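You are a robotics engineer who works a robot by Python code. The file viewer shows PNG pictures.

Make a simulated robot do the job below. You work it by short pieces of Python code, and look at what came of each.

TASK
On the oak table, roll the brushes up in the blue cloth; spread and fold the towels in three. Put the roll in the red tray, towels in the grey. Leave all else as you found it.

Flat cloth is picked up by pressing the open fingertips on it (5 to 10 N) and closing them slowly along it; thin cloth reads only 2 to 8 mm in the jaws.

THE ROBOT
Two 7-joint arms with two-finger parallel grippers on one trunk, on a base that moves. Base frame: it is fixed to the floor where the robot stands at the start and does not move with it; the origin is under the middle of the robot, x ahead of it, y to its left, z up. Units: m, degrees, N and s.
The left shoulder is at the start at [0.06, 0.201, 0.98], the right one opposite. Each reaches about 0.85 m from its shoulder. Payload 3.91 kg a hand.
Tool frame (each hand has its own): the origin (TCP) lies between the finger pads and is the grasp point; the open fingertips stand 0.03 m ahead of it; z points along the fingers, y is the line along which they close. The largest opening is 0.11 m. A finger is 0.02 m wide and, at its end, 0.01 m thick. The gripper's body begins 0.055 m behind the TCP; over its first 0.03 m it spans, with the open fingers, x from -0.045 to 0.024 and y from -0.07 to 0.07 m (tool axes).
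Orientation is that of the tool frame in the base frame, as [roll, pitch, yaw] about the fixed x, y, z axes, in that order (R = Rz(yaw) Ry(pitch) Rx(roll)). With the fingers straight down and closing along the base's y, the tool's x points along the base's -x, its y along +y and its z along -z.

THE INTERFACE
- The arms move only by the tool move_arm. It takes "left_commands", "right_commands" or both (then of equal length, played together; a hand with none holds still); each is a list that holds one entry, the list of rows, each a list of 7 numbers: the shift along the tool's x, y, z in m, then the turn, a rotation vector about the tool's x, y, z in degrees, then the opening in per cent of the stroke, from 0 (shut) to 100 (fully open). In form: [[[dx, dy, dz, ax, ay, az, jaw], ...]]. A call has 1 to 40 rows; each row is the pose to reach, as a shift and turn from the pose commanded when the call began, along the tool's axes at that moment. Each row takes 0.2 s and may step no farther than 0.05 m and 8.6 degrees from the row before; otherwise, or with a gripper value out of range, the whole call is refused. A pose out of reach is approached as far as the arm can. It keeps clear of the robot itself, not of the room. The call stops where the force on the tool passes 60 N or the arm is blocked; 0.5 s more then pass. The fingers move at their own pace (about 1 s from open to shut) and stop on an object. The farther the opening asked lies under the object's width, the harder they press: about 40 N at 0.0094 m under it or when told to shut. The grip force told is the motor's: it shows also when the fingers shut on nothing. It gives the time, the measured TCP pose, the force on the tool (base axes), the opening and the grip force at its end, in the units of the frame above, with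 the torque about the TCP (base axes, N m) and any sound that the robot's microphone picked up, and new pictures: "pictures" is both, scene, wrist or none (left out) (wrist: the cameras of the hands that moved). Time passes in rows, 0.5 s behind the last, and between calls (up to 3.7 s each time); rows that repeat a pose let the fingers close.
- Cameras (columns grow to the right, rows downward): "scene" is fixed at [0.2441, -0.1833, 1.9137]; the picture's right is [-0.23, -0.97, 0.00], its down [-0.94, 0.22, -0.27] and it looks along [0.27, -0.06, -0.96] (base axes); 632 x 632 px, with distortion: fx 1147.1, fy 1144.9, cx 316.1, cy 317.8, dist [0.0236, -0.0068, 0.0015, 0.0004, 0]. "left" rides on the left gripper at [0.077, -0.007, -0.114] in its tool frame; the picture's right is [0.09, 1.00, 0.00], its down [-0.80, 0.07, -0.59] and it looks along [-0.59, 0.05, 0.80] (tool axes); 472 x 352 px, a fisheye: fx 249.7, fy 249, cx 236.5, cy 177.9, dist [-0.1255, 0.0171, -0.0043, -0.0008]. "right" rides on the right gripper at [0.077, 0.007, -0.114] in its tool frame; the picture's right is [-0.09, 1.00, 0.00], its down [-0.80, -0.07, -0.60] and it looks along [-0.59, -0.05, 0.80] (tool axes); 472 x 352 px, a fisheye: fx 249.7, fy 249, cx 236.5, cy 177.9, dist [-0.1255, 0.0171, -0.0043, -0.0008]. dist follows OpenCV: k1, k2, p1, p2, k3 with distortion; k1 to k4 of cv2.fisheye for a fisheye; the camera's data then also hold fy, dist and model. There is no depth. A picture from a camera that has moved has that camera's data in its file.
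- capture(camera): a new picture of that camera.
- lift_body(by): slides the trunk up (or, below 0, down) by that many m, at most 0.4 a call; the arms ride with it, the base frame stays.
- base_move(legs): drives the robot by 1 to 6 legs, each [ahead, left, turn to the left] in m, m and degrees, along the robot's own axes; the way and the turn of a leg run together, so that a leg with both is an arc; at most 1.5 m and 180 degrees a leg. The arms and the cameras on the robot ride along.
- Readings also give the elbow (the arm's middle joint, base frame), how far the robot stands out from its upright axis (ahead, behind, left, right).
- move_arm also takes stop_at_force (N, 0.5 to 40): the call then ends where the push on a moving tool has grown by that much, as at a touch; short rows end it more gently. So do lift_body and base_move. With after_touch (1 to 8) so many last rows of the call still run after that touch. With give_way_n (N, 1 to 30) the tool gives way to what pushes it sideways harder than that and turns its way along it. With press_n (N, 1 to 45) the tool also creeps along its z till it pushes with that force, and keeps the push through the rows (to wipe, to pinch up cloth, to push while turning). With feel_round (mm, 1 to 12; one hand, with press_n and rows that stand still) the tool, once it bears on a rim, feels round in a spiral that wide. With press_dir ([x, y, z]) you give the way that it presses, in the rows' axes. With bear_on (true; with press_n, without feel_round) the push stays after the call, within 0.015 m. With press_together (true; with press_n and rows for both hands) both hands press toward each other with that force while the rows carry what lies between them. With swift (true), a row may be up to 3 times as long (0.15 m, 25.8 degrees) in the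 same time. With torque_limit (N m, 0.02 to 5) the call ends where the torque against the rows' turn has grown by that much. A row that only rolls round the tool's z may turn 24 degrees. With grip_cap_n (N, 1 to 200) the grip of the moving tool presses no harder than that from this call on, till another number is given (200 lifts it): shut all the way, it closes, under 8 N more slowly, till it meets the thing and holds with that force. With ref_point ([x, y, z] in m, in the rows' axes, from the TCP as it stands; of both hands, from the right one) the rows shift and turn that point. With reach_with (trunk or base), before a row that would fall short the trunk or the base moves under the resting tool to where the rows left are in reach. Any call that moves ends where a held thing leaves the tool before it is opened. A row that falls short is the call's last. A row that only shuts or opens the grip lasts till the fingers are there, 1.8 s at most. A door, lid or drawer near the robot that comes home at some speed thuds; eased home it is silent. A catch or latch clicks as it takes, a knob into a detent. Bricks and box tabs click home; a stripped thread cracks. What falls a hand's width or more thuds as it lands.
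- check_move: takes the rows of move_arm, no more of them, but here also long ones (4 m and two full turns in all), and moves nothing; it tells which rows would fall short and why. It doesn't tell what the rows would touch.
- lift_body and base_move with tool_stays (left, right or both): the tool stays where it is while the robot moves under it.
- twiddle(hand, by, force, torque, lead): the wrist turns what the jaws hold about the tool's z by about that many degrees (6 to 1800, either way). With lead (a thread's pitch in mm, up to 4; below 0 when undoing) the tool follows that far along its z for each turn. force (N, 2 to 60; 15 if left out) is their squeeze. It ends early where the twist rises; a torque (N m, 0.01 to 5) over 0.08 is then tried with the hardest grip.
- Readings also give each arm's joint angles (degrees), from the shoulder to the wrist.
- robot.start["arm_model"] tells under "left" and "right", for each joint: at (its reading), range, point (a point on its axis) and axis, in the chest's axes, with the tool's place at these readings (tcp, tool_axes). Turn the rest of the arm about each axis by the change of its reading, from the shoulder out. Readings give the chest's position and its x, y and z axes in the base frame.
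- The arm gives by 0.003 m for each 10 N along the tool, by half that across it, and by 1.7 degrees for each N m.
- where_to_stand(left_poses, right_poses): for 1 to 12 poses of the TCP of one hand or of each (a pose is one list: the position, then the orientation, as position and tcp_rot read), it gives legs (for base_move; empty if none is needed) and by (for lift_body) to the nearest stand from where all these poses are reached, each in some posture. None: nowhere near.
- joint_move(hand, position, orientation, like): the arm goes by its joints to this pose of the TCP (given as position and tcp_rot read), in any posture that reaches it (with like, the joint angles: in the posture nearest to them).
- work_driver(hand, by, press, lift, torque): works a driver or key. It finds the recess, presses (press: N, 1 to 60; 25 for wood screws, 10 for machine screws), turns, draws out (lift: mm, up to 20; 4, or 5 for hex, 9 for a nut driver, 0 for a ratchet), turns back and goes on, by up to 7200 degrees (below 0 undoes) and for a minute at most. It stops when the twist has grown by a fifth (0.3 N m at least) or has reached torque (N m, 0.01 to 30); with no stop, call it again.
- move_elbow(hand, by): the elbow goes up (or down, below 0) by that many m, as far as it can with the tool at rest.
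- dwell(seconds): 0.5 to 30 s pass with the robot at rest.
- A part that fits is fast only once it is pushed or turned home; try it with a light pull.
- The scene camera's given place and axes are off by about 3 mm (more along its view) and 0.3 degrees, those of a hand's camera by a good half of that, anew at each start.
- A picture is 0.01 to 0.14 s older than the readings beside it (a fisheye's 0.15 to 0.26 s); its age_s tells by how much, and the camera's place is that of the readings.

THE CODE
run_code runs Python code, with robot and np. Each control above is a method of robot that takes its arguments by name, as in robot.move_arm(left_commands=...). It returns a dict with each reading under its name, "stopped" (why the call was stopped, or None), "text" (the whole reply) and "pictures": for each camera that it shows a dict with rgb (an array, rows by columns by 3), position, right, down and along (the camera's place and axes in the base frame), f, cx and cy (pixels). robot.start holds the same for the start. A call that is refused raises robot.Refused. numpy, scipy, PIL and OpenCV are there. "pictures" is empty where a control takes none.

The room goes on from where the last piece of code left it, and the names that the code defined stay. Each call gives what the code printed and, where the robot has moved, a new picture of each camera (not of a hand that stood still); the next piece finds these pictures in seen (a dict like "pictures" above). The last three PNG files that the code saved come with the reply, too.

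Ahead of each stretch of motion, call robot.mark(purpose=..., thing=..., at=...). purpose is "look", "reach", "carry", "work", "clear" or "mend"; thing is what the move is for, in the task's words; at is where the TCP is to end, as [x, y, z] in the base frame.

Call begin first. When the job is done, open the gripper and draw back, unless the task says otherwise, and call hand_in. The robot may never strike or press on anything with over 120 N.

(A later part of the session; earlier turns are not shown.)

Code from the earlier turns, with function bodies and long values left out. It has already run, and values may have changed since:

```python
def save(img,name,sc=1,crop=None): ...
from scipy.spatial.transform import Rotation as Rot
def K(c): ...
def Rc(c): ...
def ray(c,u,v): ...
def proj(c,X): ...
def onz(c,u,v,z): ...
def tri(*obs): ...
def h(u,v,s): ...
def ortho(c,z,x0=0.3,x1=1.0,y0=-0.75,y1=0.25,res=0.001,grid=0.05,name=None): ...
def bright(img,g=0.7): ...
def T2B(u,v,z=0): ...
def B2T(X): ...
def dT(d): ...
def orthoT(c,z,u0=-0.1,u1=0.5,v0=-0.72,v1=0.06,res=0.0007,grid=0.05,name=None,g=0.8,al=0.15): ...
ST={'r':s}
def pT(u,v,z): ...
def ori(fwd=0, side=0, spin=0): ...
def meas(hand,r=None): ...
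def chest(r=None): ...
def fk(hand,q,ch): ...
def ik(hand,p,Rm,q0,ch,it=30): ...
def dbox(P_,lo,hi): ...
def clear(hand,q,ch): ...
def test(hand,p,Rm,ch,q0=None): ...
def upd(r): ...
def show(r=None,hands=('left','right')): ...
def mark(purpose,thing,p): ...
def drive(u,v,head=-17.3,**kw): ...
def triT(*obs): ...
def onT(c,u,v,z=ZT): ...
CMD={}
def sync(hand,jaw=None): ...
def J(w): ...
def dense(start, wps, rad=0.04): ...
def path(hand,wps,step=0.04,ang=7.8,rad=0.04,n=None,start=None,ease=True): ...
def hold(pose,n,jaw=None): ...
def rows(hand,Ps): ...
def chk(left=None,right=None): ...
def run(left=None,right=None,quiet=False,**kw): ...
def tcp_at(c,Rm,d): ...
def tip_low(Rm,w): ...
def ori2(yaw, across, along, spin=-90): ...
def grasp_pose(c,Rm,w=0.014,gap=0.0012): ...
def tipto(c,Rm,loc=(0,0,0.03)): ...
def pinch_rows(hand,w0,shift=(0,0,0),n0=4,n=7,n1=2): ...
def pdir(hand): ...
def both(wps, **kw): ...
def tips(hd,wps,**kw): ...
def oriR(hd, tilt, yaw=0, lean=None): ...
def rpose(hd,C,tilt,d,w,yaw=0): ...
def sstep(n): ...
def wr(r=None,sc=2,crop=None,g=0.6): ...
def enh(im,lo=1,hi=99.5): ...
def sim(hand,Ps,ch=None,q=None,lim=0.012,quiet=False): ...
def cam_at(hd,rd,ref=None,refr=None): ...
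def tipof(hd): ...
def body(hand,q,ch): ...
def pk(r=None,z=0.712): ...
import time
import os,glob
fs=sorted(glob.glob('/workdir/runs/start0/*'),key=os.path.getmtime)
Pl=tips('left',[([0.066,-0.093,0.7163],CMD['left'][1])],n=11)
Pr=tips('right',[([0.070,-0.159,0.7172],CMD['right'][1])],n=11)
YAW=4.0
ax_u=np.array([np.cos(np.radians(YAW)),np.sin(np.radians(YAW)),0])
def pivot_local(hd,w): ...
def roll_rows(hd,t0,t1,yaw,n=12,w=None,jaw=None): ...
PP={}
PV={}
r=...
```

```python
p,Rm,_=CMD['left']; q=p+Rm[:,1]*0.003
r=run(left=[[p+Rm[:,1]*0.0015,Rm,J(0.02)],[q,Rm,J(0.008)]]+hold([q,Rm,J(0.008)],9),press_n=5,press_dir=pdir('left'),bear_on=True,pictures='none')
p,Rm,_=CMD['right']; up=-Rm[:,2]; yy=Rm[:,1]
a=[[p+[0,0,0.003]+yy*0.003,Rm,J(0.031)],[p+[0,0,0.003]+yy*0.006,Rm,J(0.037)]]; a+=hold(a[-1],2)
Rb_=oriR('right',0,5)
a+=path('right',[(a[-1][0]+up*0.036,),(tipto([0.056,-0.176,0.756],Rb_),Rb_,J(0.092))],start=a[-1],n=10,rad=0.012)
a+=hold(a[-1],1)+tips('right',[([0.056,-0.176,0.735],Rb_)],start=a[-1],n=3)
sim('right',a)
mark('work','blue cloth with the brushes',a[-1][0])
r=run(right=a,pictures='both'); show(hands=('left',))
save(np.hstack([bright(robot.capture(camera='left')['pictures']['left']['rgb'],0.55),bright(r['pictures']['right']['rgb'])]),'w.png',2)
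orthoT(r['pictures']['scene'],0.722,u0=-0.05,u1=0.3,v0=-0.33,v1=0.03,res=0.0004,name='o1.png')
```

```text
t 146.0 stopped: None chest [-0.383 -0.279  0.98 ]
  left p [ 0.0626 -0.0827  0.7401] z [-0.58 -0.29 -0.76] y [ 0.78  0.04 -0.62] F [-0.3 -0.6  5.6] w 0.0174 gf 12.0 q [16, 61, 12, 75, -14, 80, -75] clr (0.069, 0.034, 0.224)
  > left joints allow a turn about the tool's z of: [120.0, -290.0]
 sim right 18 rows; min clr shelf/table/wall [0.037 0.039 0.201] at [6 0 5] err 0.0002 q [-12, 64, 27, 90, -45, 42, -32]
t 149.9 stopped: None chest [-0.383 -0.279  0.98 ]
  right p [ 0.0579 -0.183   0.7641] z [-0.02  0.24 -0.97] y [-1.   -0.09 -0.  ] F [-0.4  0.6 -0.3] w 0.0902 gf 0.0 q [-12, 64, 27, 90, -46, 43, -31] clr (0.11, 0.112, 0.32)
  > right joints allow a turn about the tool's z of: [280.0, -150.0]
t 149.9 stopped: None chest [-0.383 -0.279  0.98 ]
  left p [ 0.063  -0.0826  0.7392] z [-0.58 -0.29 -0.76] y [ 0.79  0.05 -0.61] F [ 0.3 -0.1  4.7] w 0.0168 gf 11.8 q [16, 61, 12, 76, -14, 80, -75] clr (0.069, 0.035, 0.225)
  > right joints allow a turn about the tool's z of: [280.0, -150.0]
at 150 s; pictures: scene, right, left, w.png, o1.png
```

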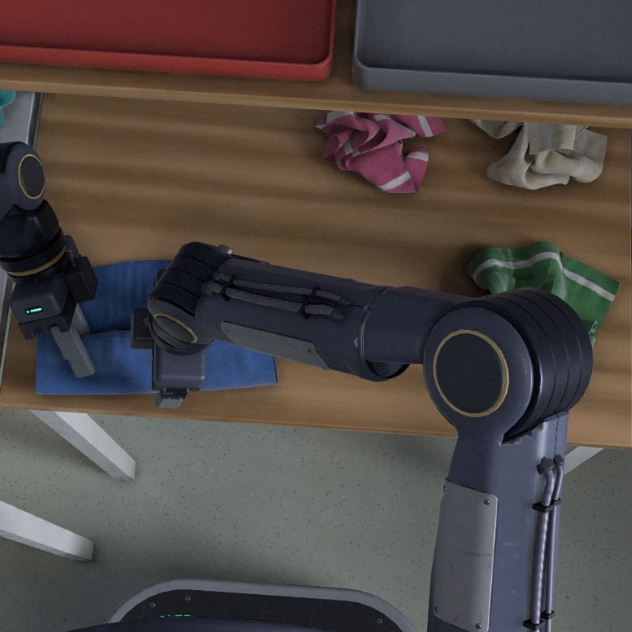

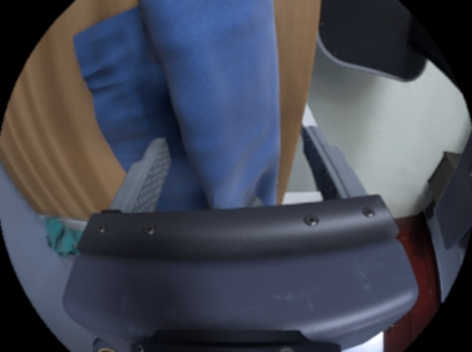

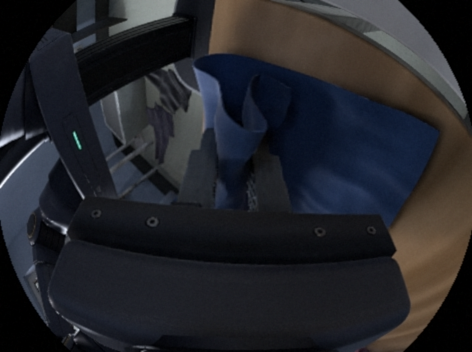

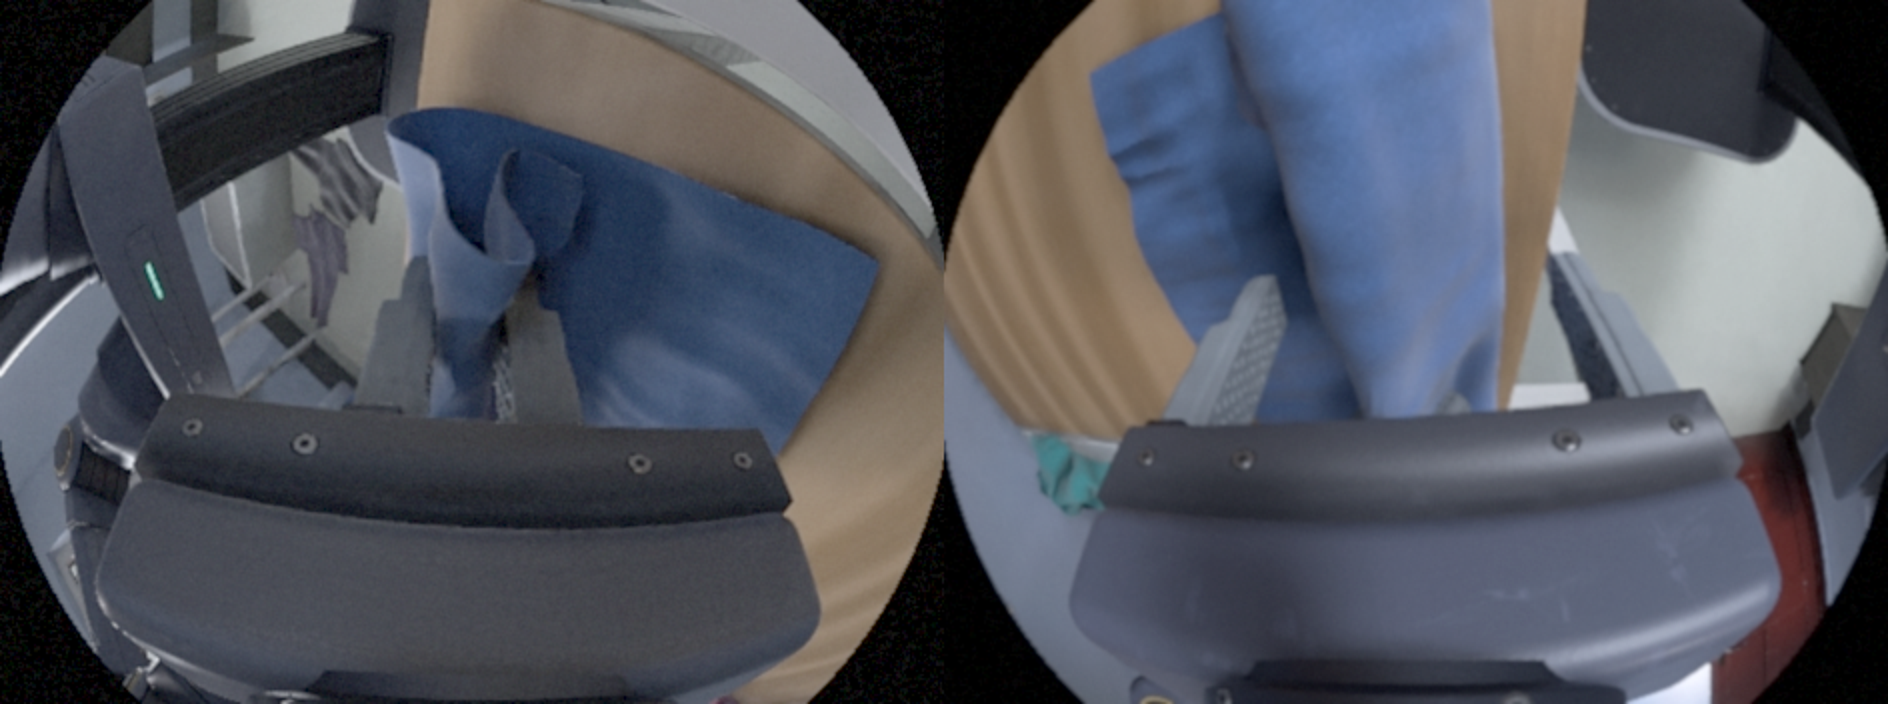

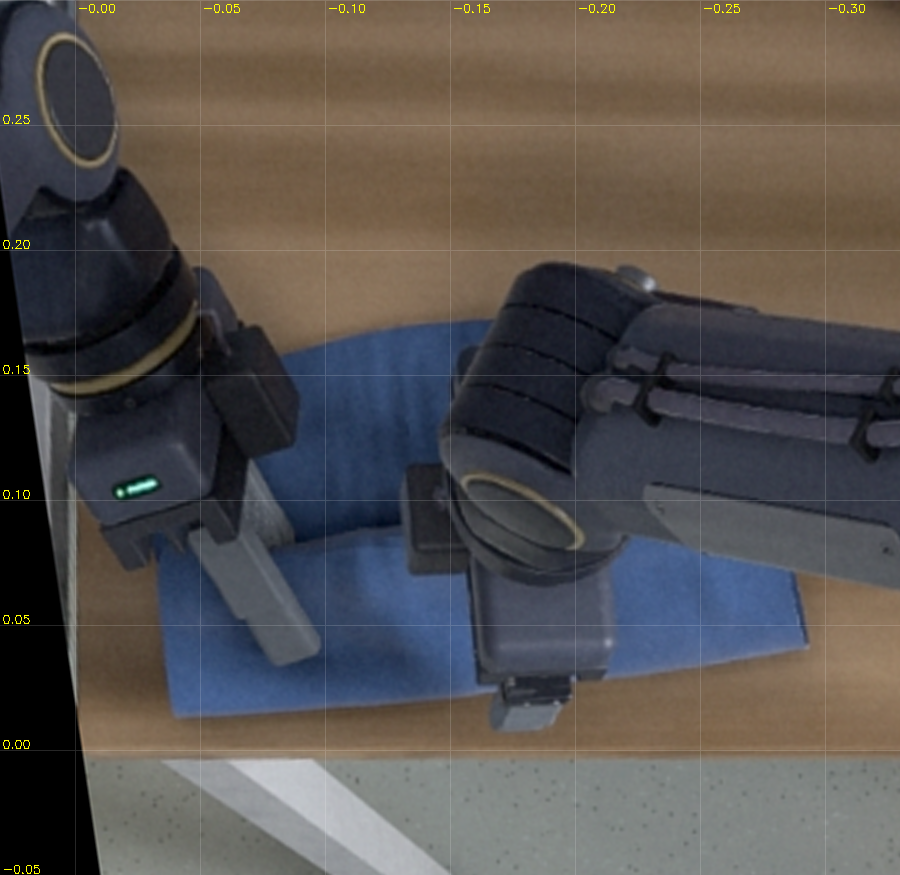

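```python
sync('left'); CMD['left'][0]=CMD['left'][0]+np.array([0,0,-0.0012])
a,Pv=roll_rows('left',0,-15,4.0,n=5); sim('left',a)
r=run(left=a+hold(a[-1],2),press_n=4.5,press_dir=pdir('left'),bear_on=True,pictures='none')
Rb_=CMD['right'][1]
a=tips('right',[([0.064,-0.178,0.722],Rb_,J(0.088)),([0.066,-0.178,0.7055],Rb_,J(0.086))],n=4,rad=0.005)
a+=tips('right',[([0.070,-0.178,0.7045],Rb_,J(0.080))],start=a[-1],n=2)
r=run(right=a,pictures='none')
r=run(right=hold(CMD['right'],4),press_n=5,press_dir=pdir('right'),bear_on=True,pictures='none')
sync('left'); p,Rm,_=CMD['left']; yy=Rm[:,1]
q=p-yy*0.004+[0,0,0.0022]
a=[[p-yy*0.002+[0,0,0.001],Rm,J(0.02)],[q,Rm,J(0.025)]]; a+=hold(a[-1],2)
a+=path('left',[(q+[-0.004,0.075,0.0],)],start=a[-1],n=9)
sim('left',a)
mark('clear','blue cloth with the brushes',a[-1][0])
r=run(left=a,pictures='both'); show(hands=('right',))
save(np.hstack([bright(r['pictures']['left']['rgb'],0.55),bright(robot.capture(camera='right')['pictures']['right']['rgb'])]),'w.png',2)
orthoT(r['pictures']['scene'],0.715,u0=-0.05,u1=0.3,v0=-0.33,v1=0.03,res=0.0004,name='o1.png')
```

```text
sim left 5 rows; min clr shelf/table/wall [0.069 0.008 0.18 ] at [0 4 4] err 0.0002 q [15, 72, 10, 59, -11, 99, -74]
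t 151.5 stopped: None chest [-0.383 -0.279  0.981]
  left p [ 0.0704 -0.0822  0.7348] z [-0.76 -0.3  -0.58] y [ 0.6   0.04 -0.8 ] F [-0.   0.7  4.1] w 0.0167 gf 11.5 q [15, 72, 10, 59, -11, 99, -74] clr (0.077, 0.008, 0.181)
  > left joints allow a turn about the tool's z of: [120.0, -280.0]
t 153.1 stopped: None chest [-0.383 -0.279  0.98 ]
  right p [ 0.0697 -0.185   0.7335] z [-0.02  0.24 -0.97] y [-1.   -0.09 -0.01] F [-0.9  0.6 -0.3] w 0.0784 gf 0.0 q [-11, 68, 25, 88, -48, 41, -32] clr (0.116, 0.082, 0.308)
  > right joints allow a turn about the tool's z of: [280.0, -150.0]
t 154.0 stopped: None chest [-0.384 -0.279  0.981]
  right p [ 0.0696 -0.1845  0.732 ] z [-0.01  0.24 -0.97] y [-1.   -0.09 -0.01] F [-1.4  0.7  6. ] w 0.0783 gf 0.1 q [-12, 68, 25, 88, -48, 40, -32] clr (0.117, 0.08, 0.309)
  > right joints allow a turn about the tool's z of: [280.0, -150.0]
 sim left 13 rows; min clr shelf/table/wall [0.074 0.009 0.18 ] at [1 0 0] err 0.0001 q [21, 70, 8, 56, -14, 103, -81]
t 157.1 stopped: None chest [-0.383 -0.279  0.98 ]
  left p [ 0.0637 -0.0074  0.7391] z [-0.76 -0.3  -0.58] y [ 0.6   0.04 -0.8 ] F [-0.9  0.   0.2] w 0.0247 gf 0.0 q [21, 70, 8, 58, -14, 102, -81] clr (0.08, 0.012, 0.188)
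  > left joints allow a turn about the tool's z of: [110.0, -290.0]
t 157.1 stopped: None chest [-0.383 -0.279  0.98 ]
  right p [ 0.07   -0.1845  0.732 ] z [-0.01  0.24 -0.97] y [-1.   -0.09 -0.01] F [-1.4  0.4  3.7] w 0.0782 gf 0.0 q [-12, 68, 25, 88, -48, 40, -32] clr (0.117, 0.08, 0.309)
  > left joints allow a turn about the tool's z of: [110.0, -290.0]
at 157 s; pictures: scene, right, left, w.png, o1.png
```

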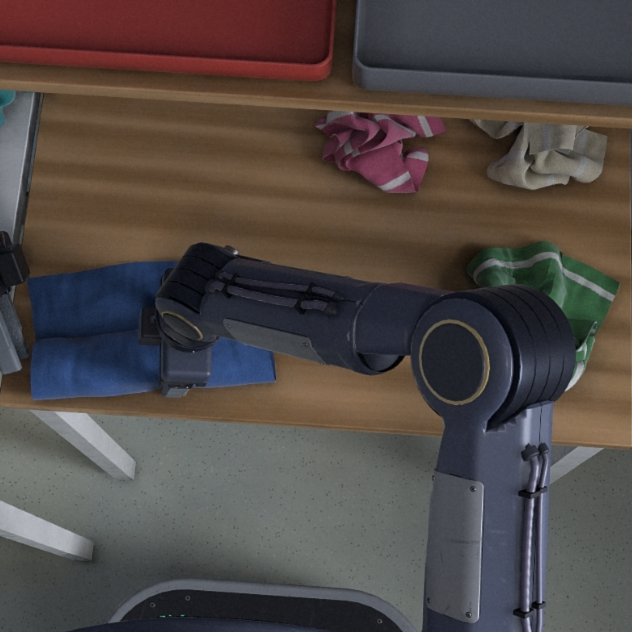

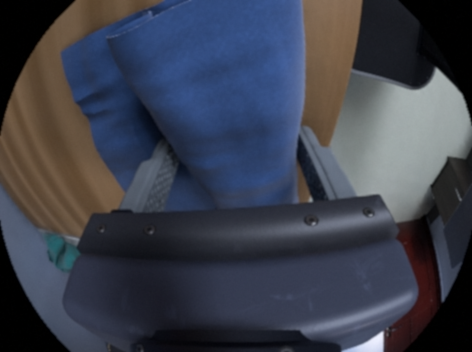

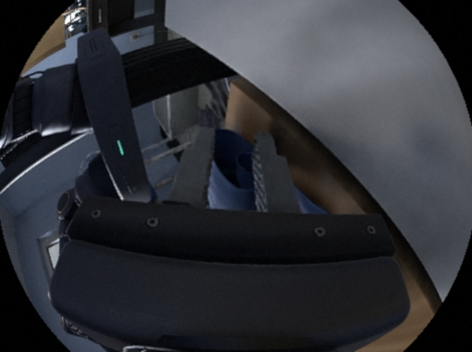

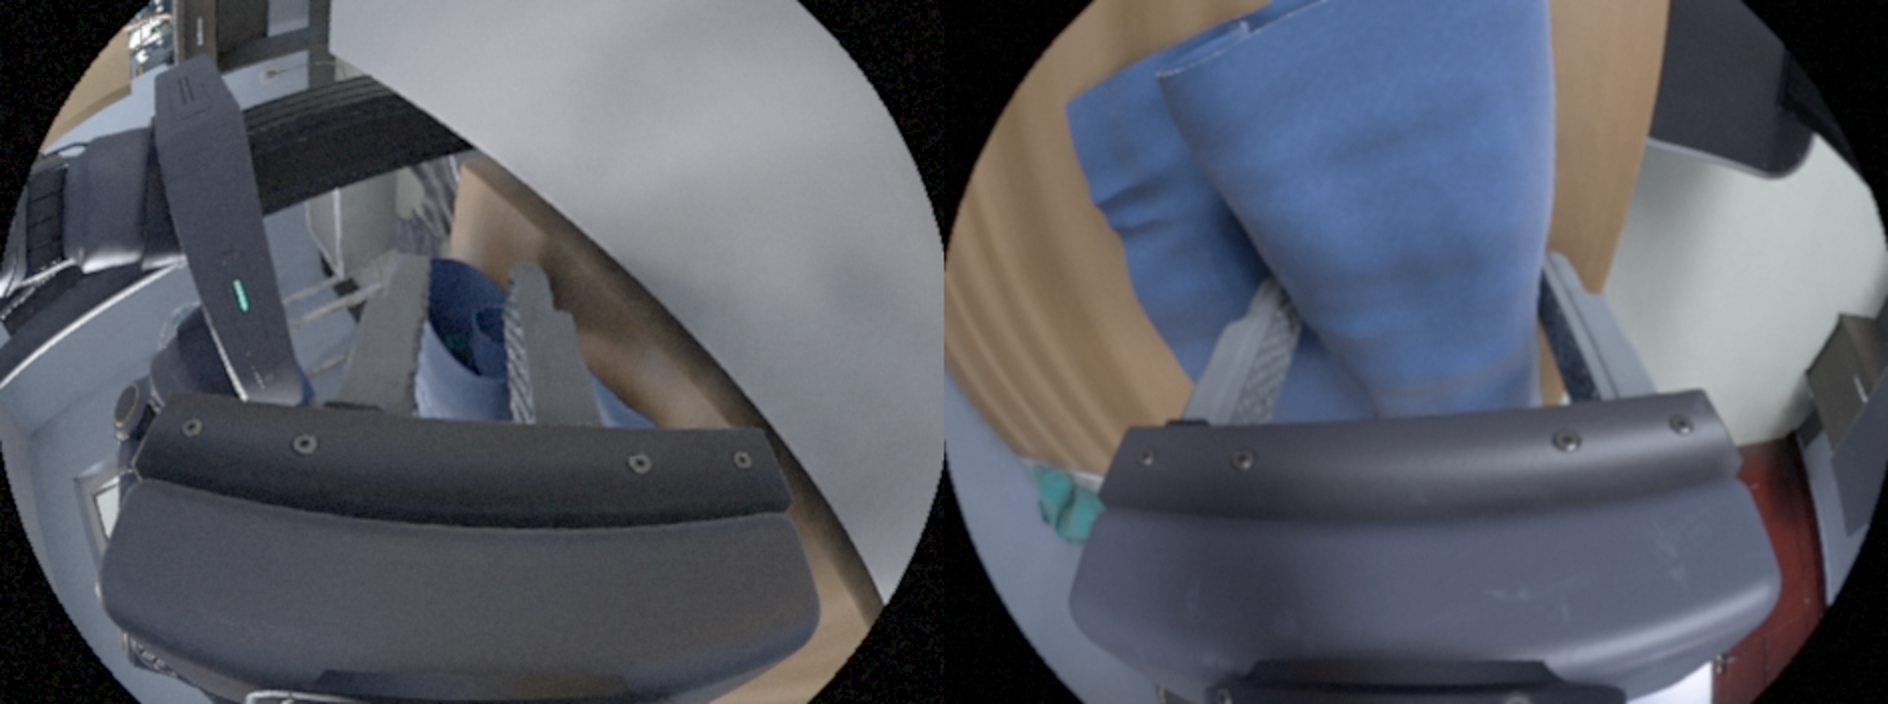

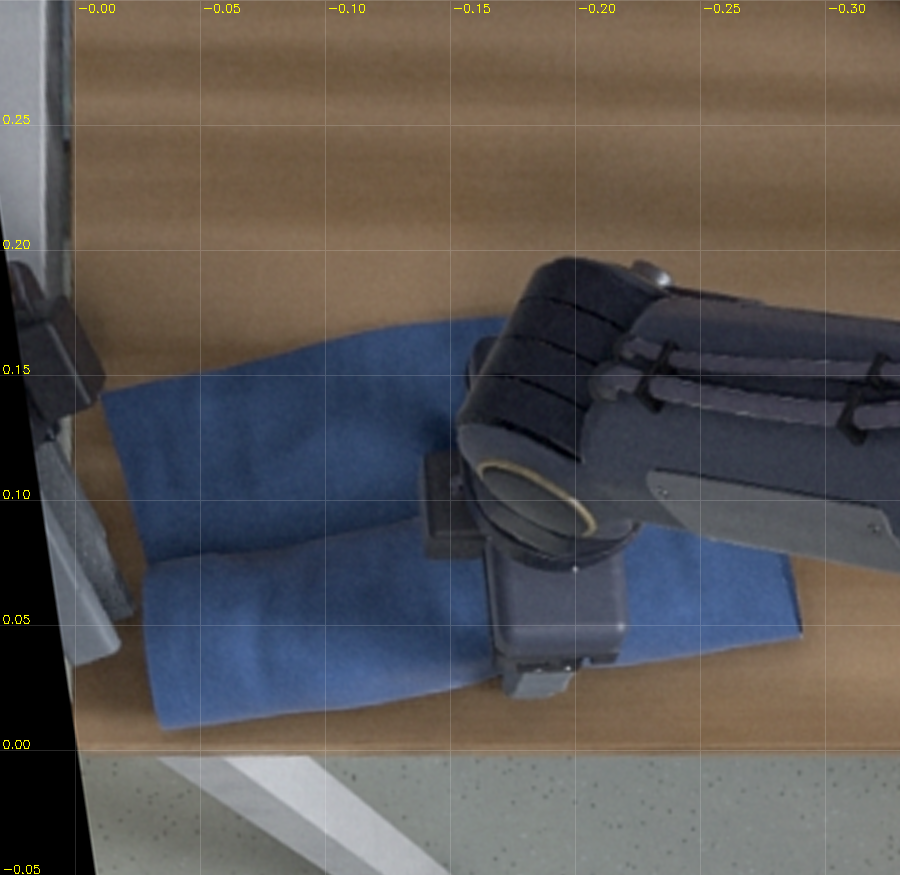

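```python
YAW=8.0; ax_u=np.array([np.cos(np.radians(YAW)),np.sin(np.radians(YAW)),0])
Rm=oriR('left',0,YAW); p,R0_,_=CMD['left']; c0=np.array([0.054,-0.090,0.7064])
a=path('left',[(p+[0.008,0.004,0.035],oriR('left',-38,4)),(tipto([0.054,-0.06,0.756],Rm),oriR('left',-5,YAW),J(0.088)),(tipto(c0+[0,0,0.04],Rm),Rm),(tipto(c0,Rm),)],rad=0.012,step=0.02)
sim('left',a)
mark('work','blue cloth with the brushes',a[-1][0])
r=run(left=a,pictures='none')
sync('right'); PP={}
for hd,w0 in (('left',0.087),('right',0.078)):
    p,Rm,_=CMD[hd]
    if hd=='right': p=tipto([*tipof('right')[:2],0.7064],Rm)
    ws=np.r_[np.linspace(w0,0.046,10),np.linspace(0.046,0.038,4)[1:]]
    a=hold([p,Rm,J(w0)],1)+[[p-ax_u*(w0-max(w,0.044))/2*(0.80 if hd=='left' else 0.95),Rm,J(w)] for w in ws]; a+=hold(a[-1],4)
    PP[hd]=a
r=run(**PP,pictures='both',grip_cap_n=14); wr(sc=2.6,crop=(60,0,420,240))
orthoT(r['pictures']['scene'],0.715,u0=-0.05,u1=0.3,v0=-0.33,v1=0.03,res=0.0004,name='o1.png')
```

```text
sim left 11 rows; min clr shelf/table/wall [0.045 0.028 0.193] at [2 0 0] err 0.0001 q [15, 43, 8, 110, -26, 27, -68]
t 159.8 stopped: None chest [-0.384 -0.279  0.98 ]
  left p [ 0.0524 -0.083   0.7353] z [ 0.03 -0.24 -0.97] y [ 0.99  0.14 -0.  ] F [ 0.1 -0.1  0.4] w 0.0878 gf 0.1 q [15, 43, 8, 110, -26, 27, -68] clr (0.148, 0.083, 0.325)
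  > left joints allow a turn about the tool's z of: [130.0, -320.0]
t 165.3 stopped: None chest [-0.383 -0.279  0.98 ]
  left p [ 0.0356 -0.085   0.7348] z [ 0.04 -0.24 -0.97] y [0.99 0.14 0.  ] F [-0.1 -0.1  0.3] w 0.0377 gf 0.2 q [15, 42, 7, 114, -27, 24, -67] clr (0.165, 0.083, 0.342)
  right p [ 0.0539 -0.1869  0.7332] z [-0.02  0.24 -0.97] y [-1.   -0.09 -0.  ] F [-0.2  0.6 -0.2] w 0.0379 gf 0.3 q [-12, 67, 24, 91, -48, 39, -30] clr (0.127, 0.082, 0.323)
  > left joints allow a turn about the tool's z of: [140.0, -320.0]
  > right joints allow a turn about the tool's z of: [280.0, -150.0]
at 165 s; pictures: scene, right, left, w.png, o1.png
```

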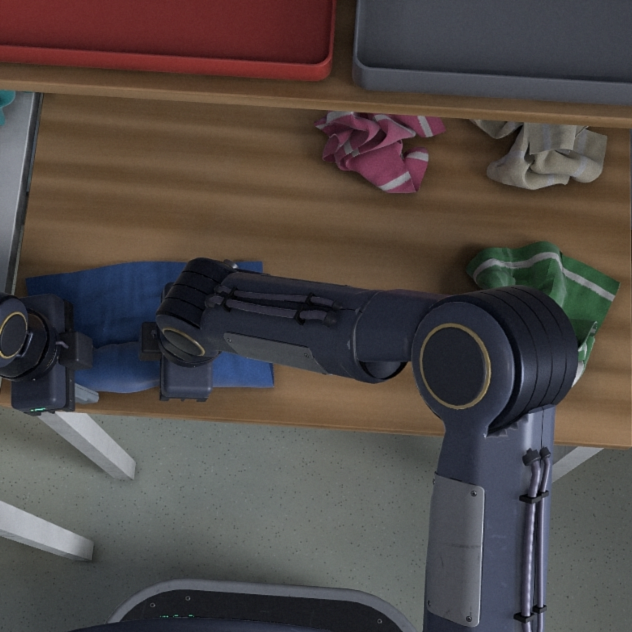

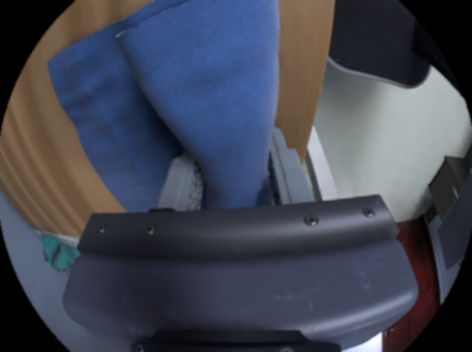

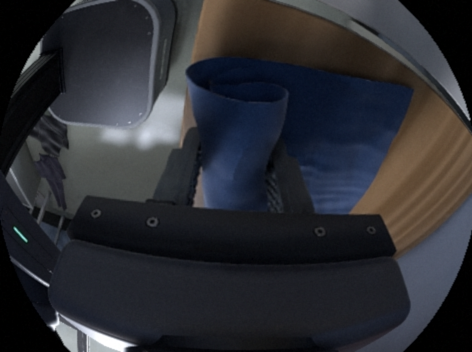

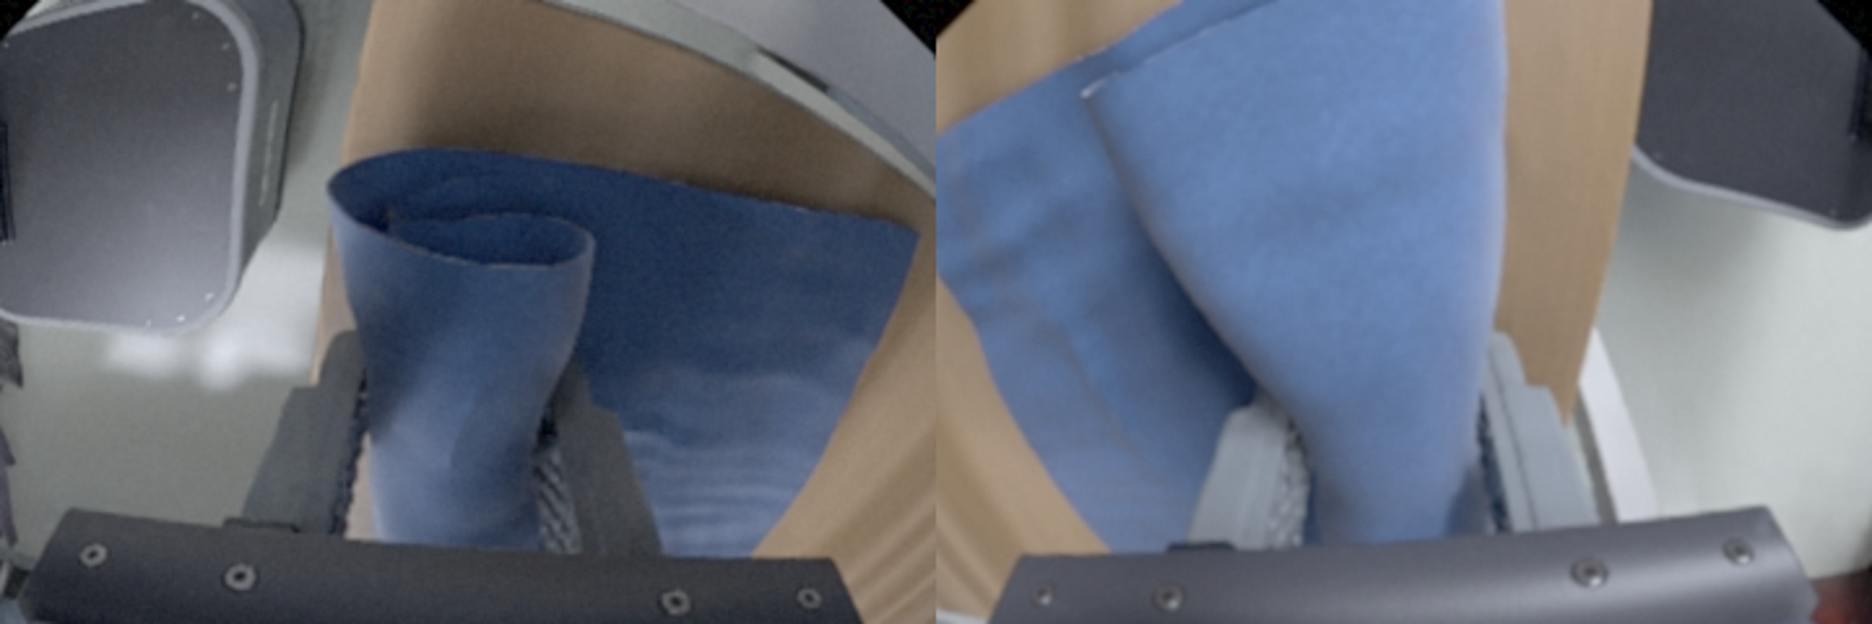

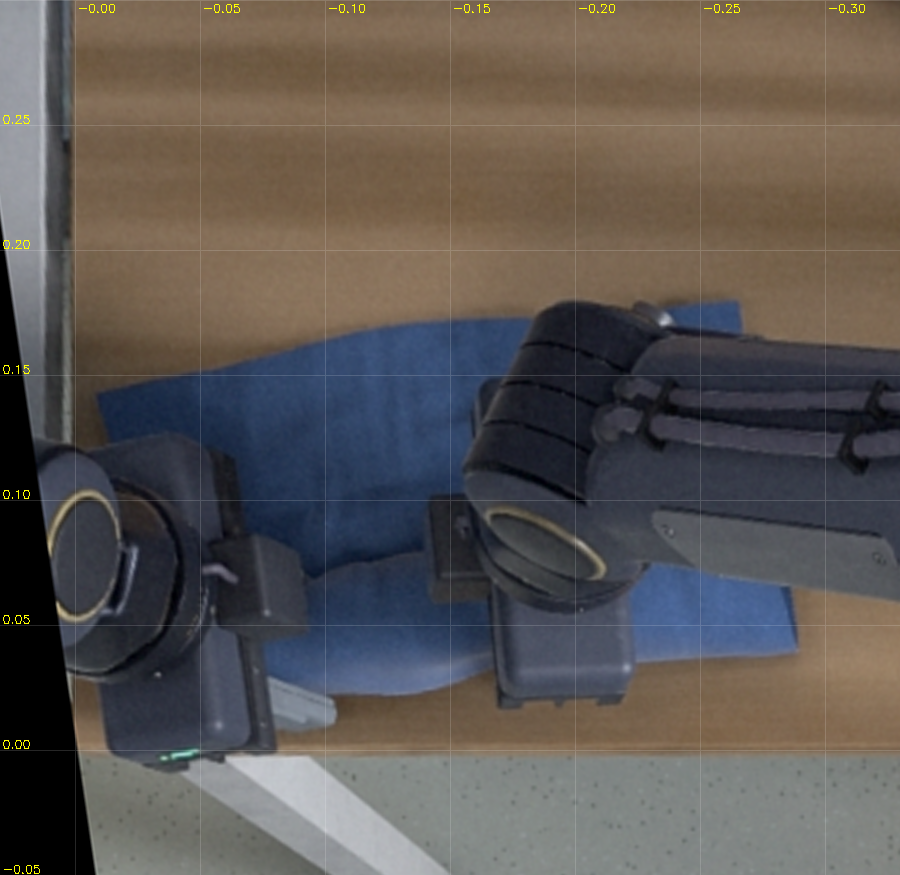

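```python
PP={}
for hd,u2,v2 in (('left',0.040,-0.095),('right',0.051,-0.162)):
    p,Rm,_=CMD[hd]
    a=[[p+ax_u*((w-0.038)/2+0.003*k/5),Rm,J(w)] for k,w in enumerate(np.linspace(0.038,0.085,7)[1:])]; a+=hold(a[-1],2)
    q=a[-1][0]; R2=oriR(hd,0,YAW,12)
    a+=path(hd,[(q+[-0.004,0,0.02],),(q+[-0.004,0,0.052],R2)],start=a[-1],n=4,rad=0.005)
    a+=tips(hd,[([u2,v2,0.756],R2,J(0.002))],start=a[-1],n=6)
    PP[hd]=a
sim('left',PP['left']);sim('right',PP['right'])
r=run(**PP,pictures='both'); wr(sc=2); pk(z=0.718)
```

```text
sim left 18 rows; min clr shelf/table/wall [0.124 0.082 0.315] at [11  0  5] err 0.0002 q [12, 35, 9, 113, -25, 33, -65]
 sim right 18 rows; min clr shelf/table/wall [0.082 0.081 0.296] at [11  0  5] err 0.0002 q [-15, 63, 29, 88, -45, 48, -33]
t 169.4 stopped: None chest [-0.384 -0.279  0.98 ]
  left p [ 0.0397 -0.0895  0.7857] z [ 0.02 -0.2  -0.98] y [ 0.99  0.14 -0.01] F [ 0.1 -0.3  0.2] w 0.0639 gf 0.0 q [12, 34, 9, 113, -25, 33, -65] clr (0.142, 0.135, 0.337)
  right p [ 0.0518 -0.1689  0.7847] z [-0.03  0.21 -0.98] y [-0.99 -0.14  0.  ] F [-0.2  0.4 -0.3] w 0.061 gf 0.1 q [-15, 63, 28, 88, -44, 47, -33] clr (0.106, 0.134, 0.324)
  > left joints allow a turn about the tool's z of: [140.0, -170.0]
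  > right joints allow a turn about the tool's z of: [170.0, -150.0]
at 169 s; pictures: scene, right, left, w.png, o1.png, o2.png
```

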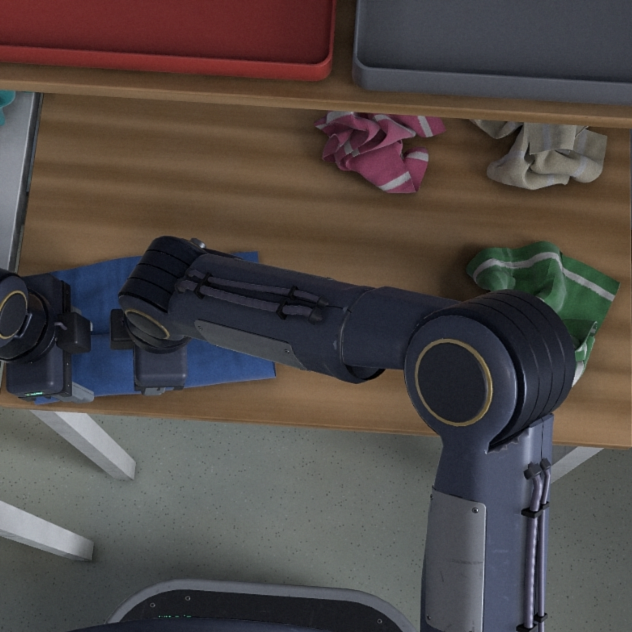

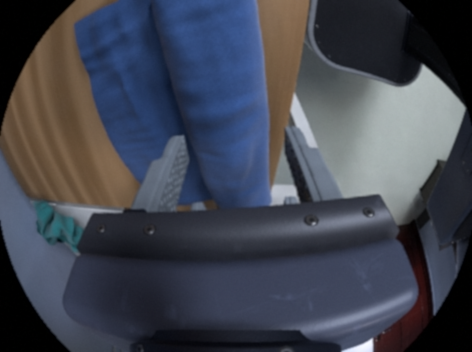

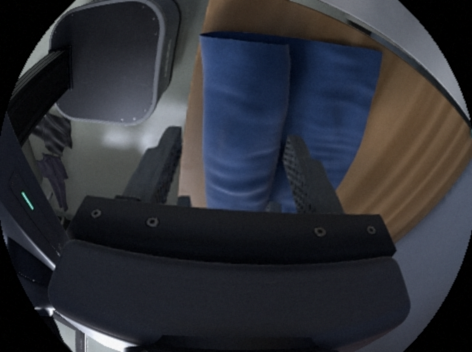

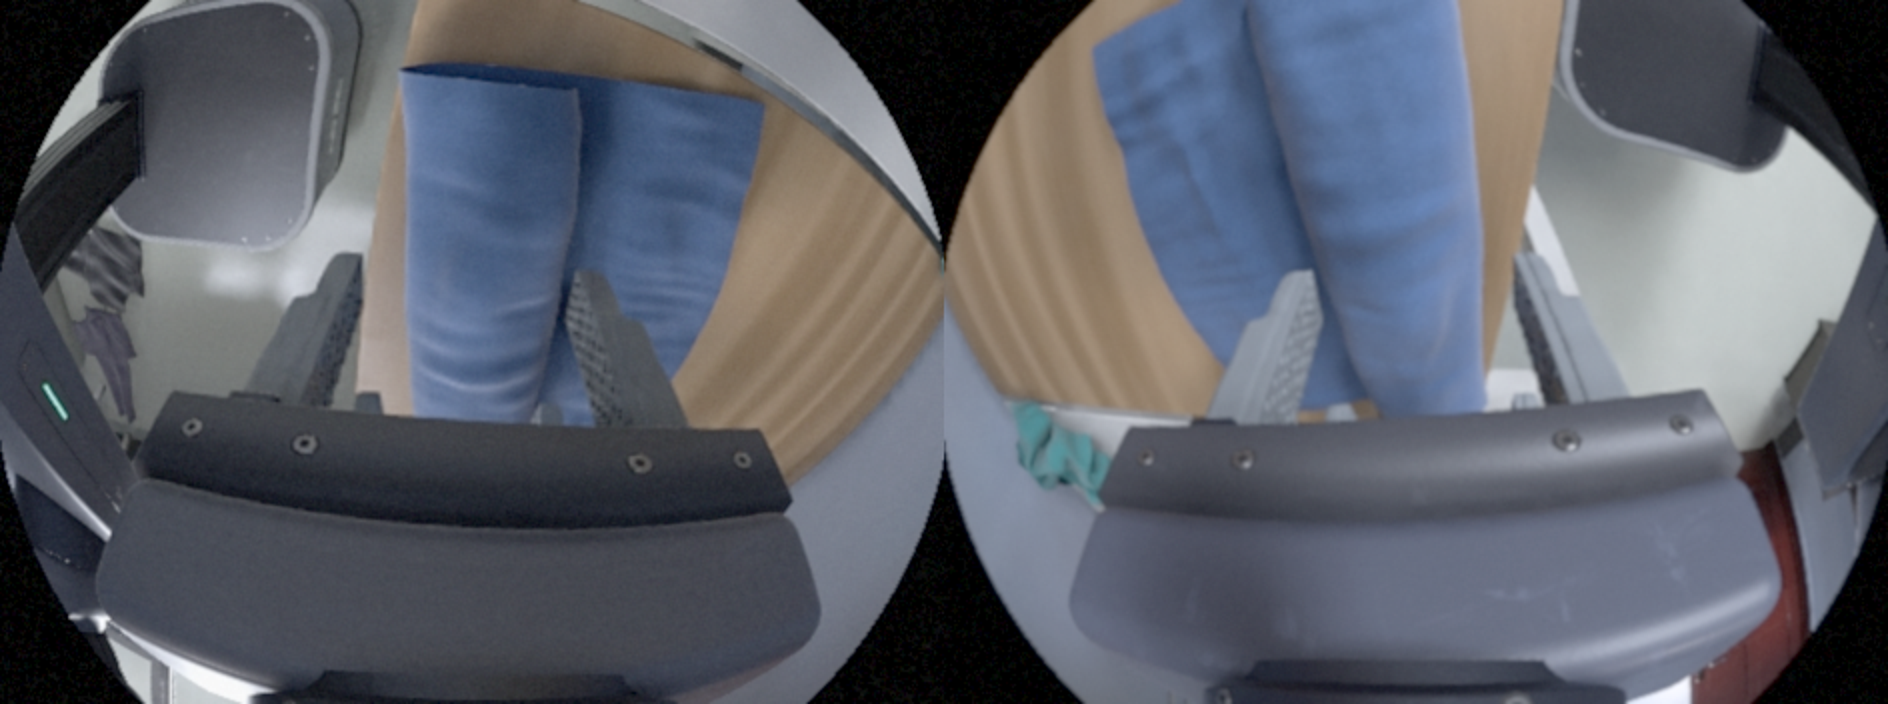

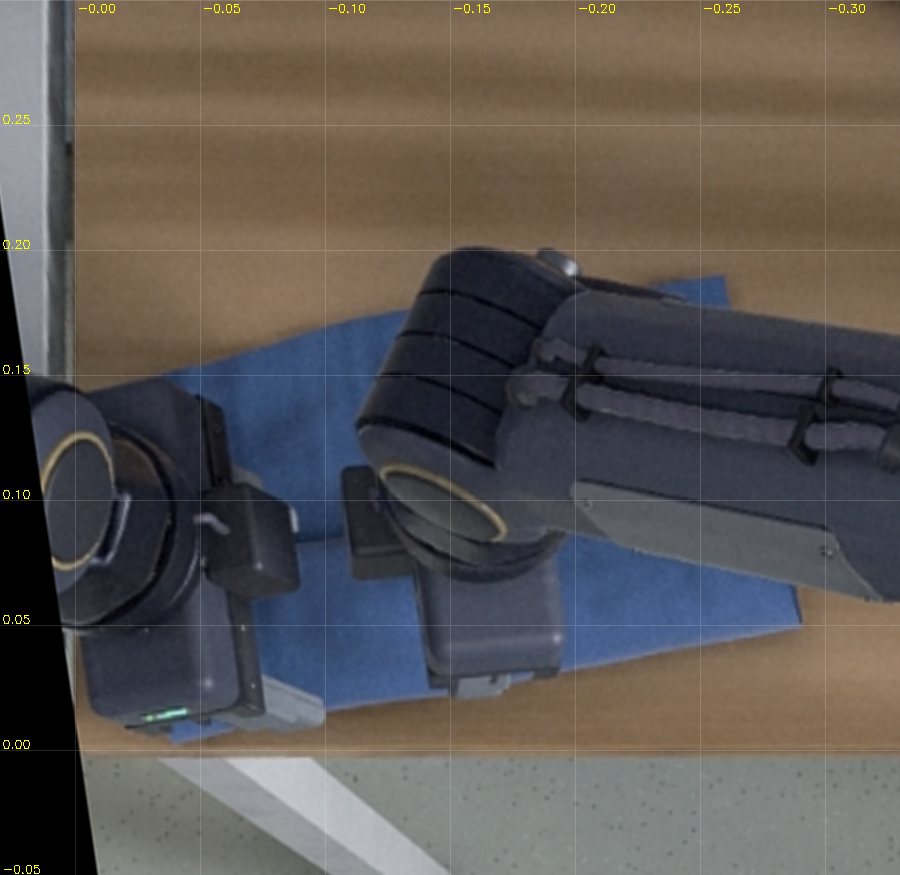

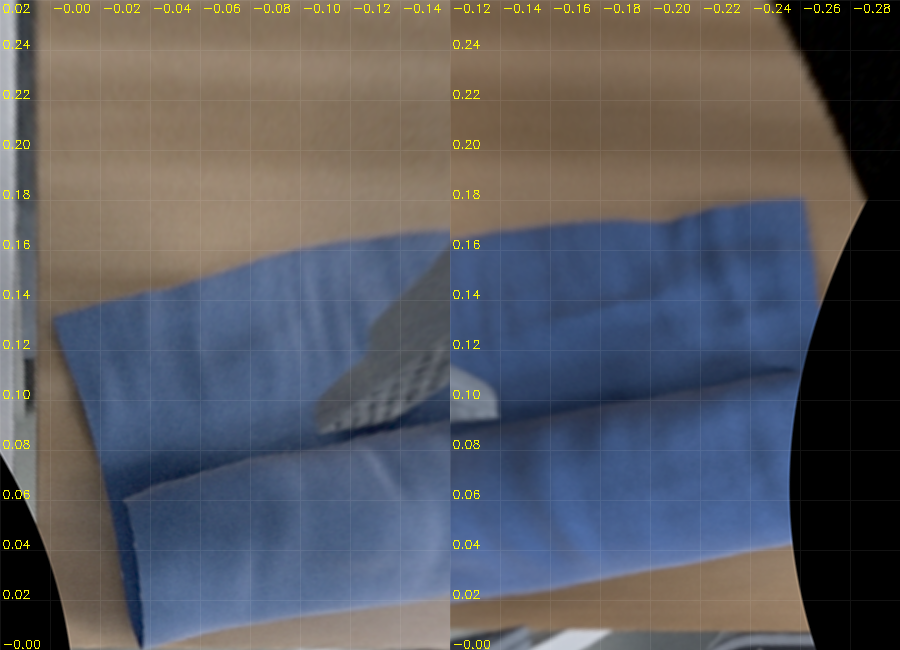

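```python
YAW=9.0; ax_u=np.array([np.cos(np.radians(YAW)),np.sin(np.radians(YAW)),0])
PP={}
for hd,u2,v2 in (('left',0.037,-0.098),('right',0.047,-0.162)):
    PP[hd]=hold(CMD[hd],3,0.)+tips(hd,[([u2,v2,0.736],oriR(hd,0,YAW,12),0.)],n=3)
r=run(**PP,grip_cap_n=30,pictures='none',quiet=True)
r=run(left=hold(CMD['left'],8),right=hold(CMD['right'],8),press_n=2.5,press_dir=pdir('left'),pictures='none')
print(tipof('left'),tipof('right'))
```

```text
t 175.9 stopped: None chest [-0.384 -0.279  0.981]
  left p [ 0.0358 -0.0917  0.7591] z [ 0.03 -0.21 -0.98] y [0.99 0.15 0.  ] F [ 0.  -0.1  0.3] w 0.0 gf 10.5 q [11, 38, 7, 114, -27, 28, -63] clr (0.155, 0.109, 0.342)
  right p [ 0.048  -0.1676  0.7596] z [-0.03  0.2  -0.98] y [-0.99 -0.16  0.  ] F [-0.4 -0.2  3.6] w 0.0 gf 22.1 q [-16, 66, 26, 88, -46, 45, -33] clr (0.117, 0.109, 0.327)
  > left joints allow a turn about the tool's z of: [140.0, -160.0]
  > right joints allow a turn about the tool's z of: [160.0, -150.0]
[ 0.0368263  -0.09785715  0.72975575] [ 0.04705382 -0.16135559  0.72918266]
at 176 s; pictures: scene, right, left
```

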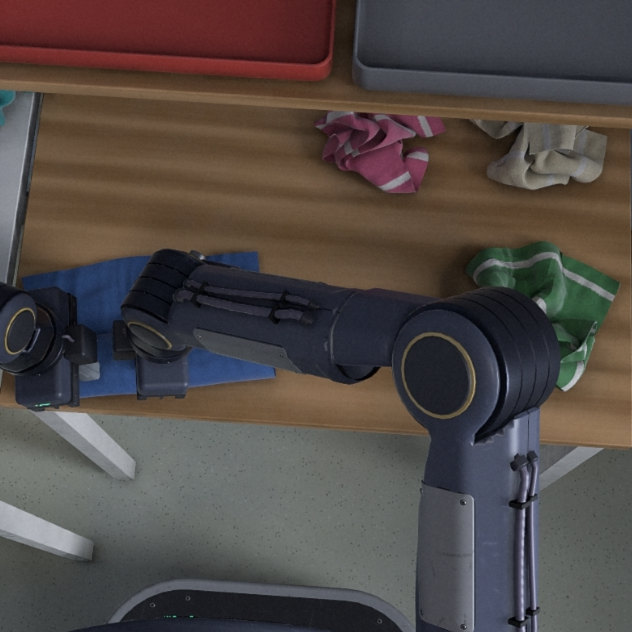

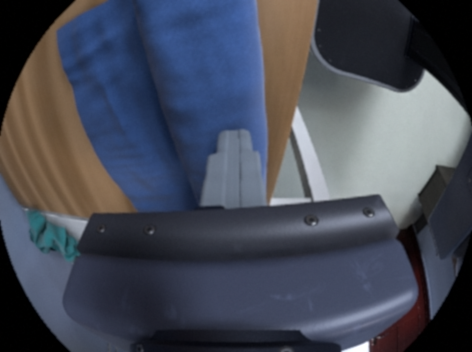

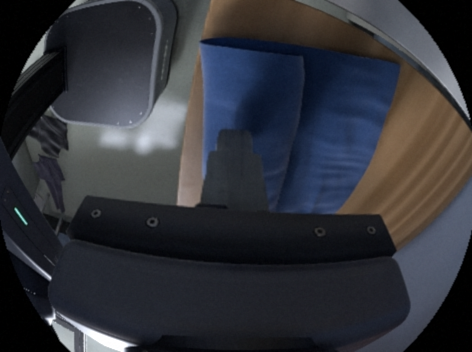

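```python
def belt(D,n=22,F=3.0,n0=4):
    PP={}
    for hd in ('left','right'):
        p,Rm,j=CMD[hd]; PP[hd]=hold([p,Rm,0.],n0)+[[p+ax_u*D*t,Rm,0.] for t in sstep(n)]
        sim(hd,PP[hd],quiet=True)
    mark('work','blue cloth with the brushes',PP['right'][-1][0])
    r=run(**PP,press_n=F,press_dir=pdir('left'),pictures='both'); print(tipof('left'),tipof('right')); return r
r=belt(0.075); wr(sc=2); pk(z=0.718)
```

```text
t 181.5 stopped: None chest [-0.383 -0.279  0.98 ]
  left p [ 0.11   -0.0797  0.747 ] z [ 0.04 -0.2  -0.98] y [0.99 0.15 0.01] F [-0.1 -0.   2.5] w 0.0 gf 10.3 q [13, 46, 9, 98, -26, 36, -68] clr (0.092, 0.096, 0.267)
  right p [ 0.1226 -0.156   0.7482] z [-0.03  0.21 -0.98] y [-0.99 -0.16  0.  ] F [-0.6  1.2  2.6] w 0.0 gf 22.1 q [-14, 74, 28, 69, -43, 53, -44] clr (0.064, 0.098, 0.253)
  > left joints allow a turn about the tool's z of: [130.0, -160.0]
  > right joints allow a turn about the tool's z of: [160.0, -140.0]
[ 0.11106444 -0.08584504  0.71765597] [ 0.12160744 -0.14983589  0.71885562]
at 181 s; pictures: scene, right, left, w.png, o1.png, o2.png
```

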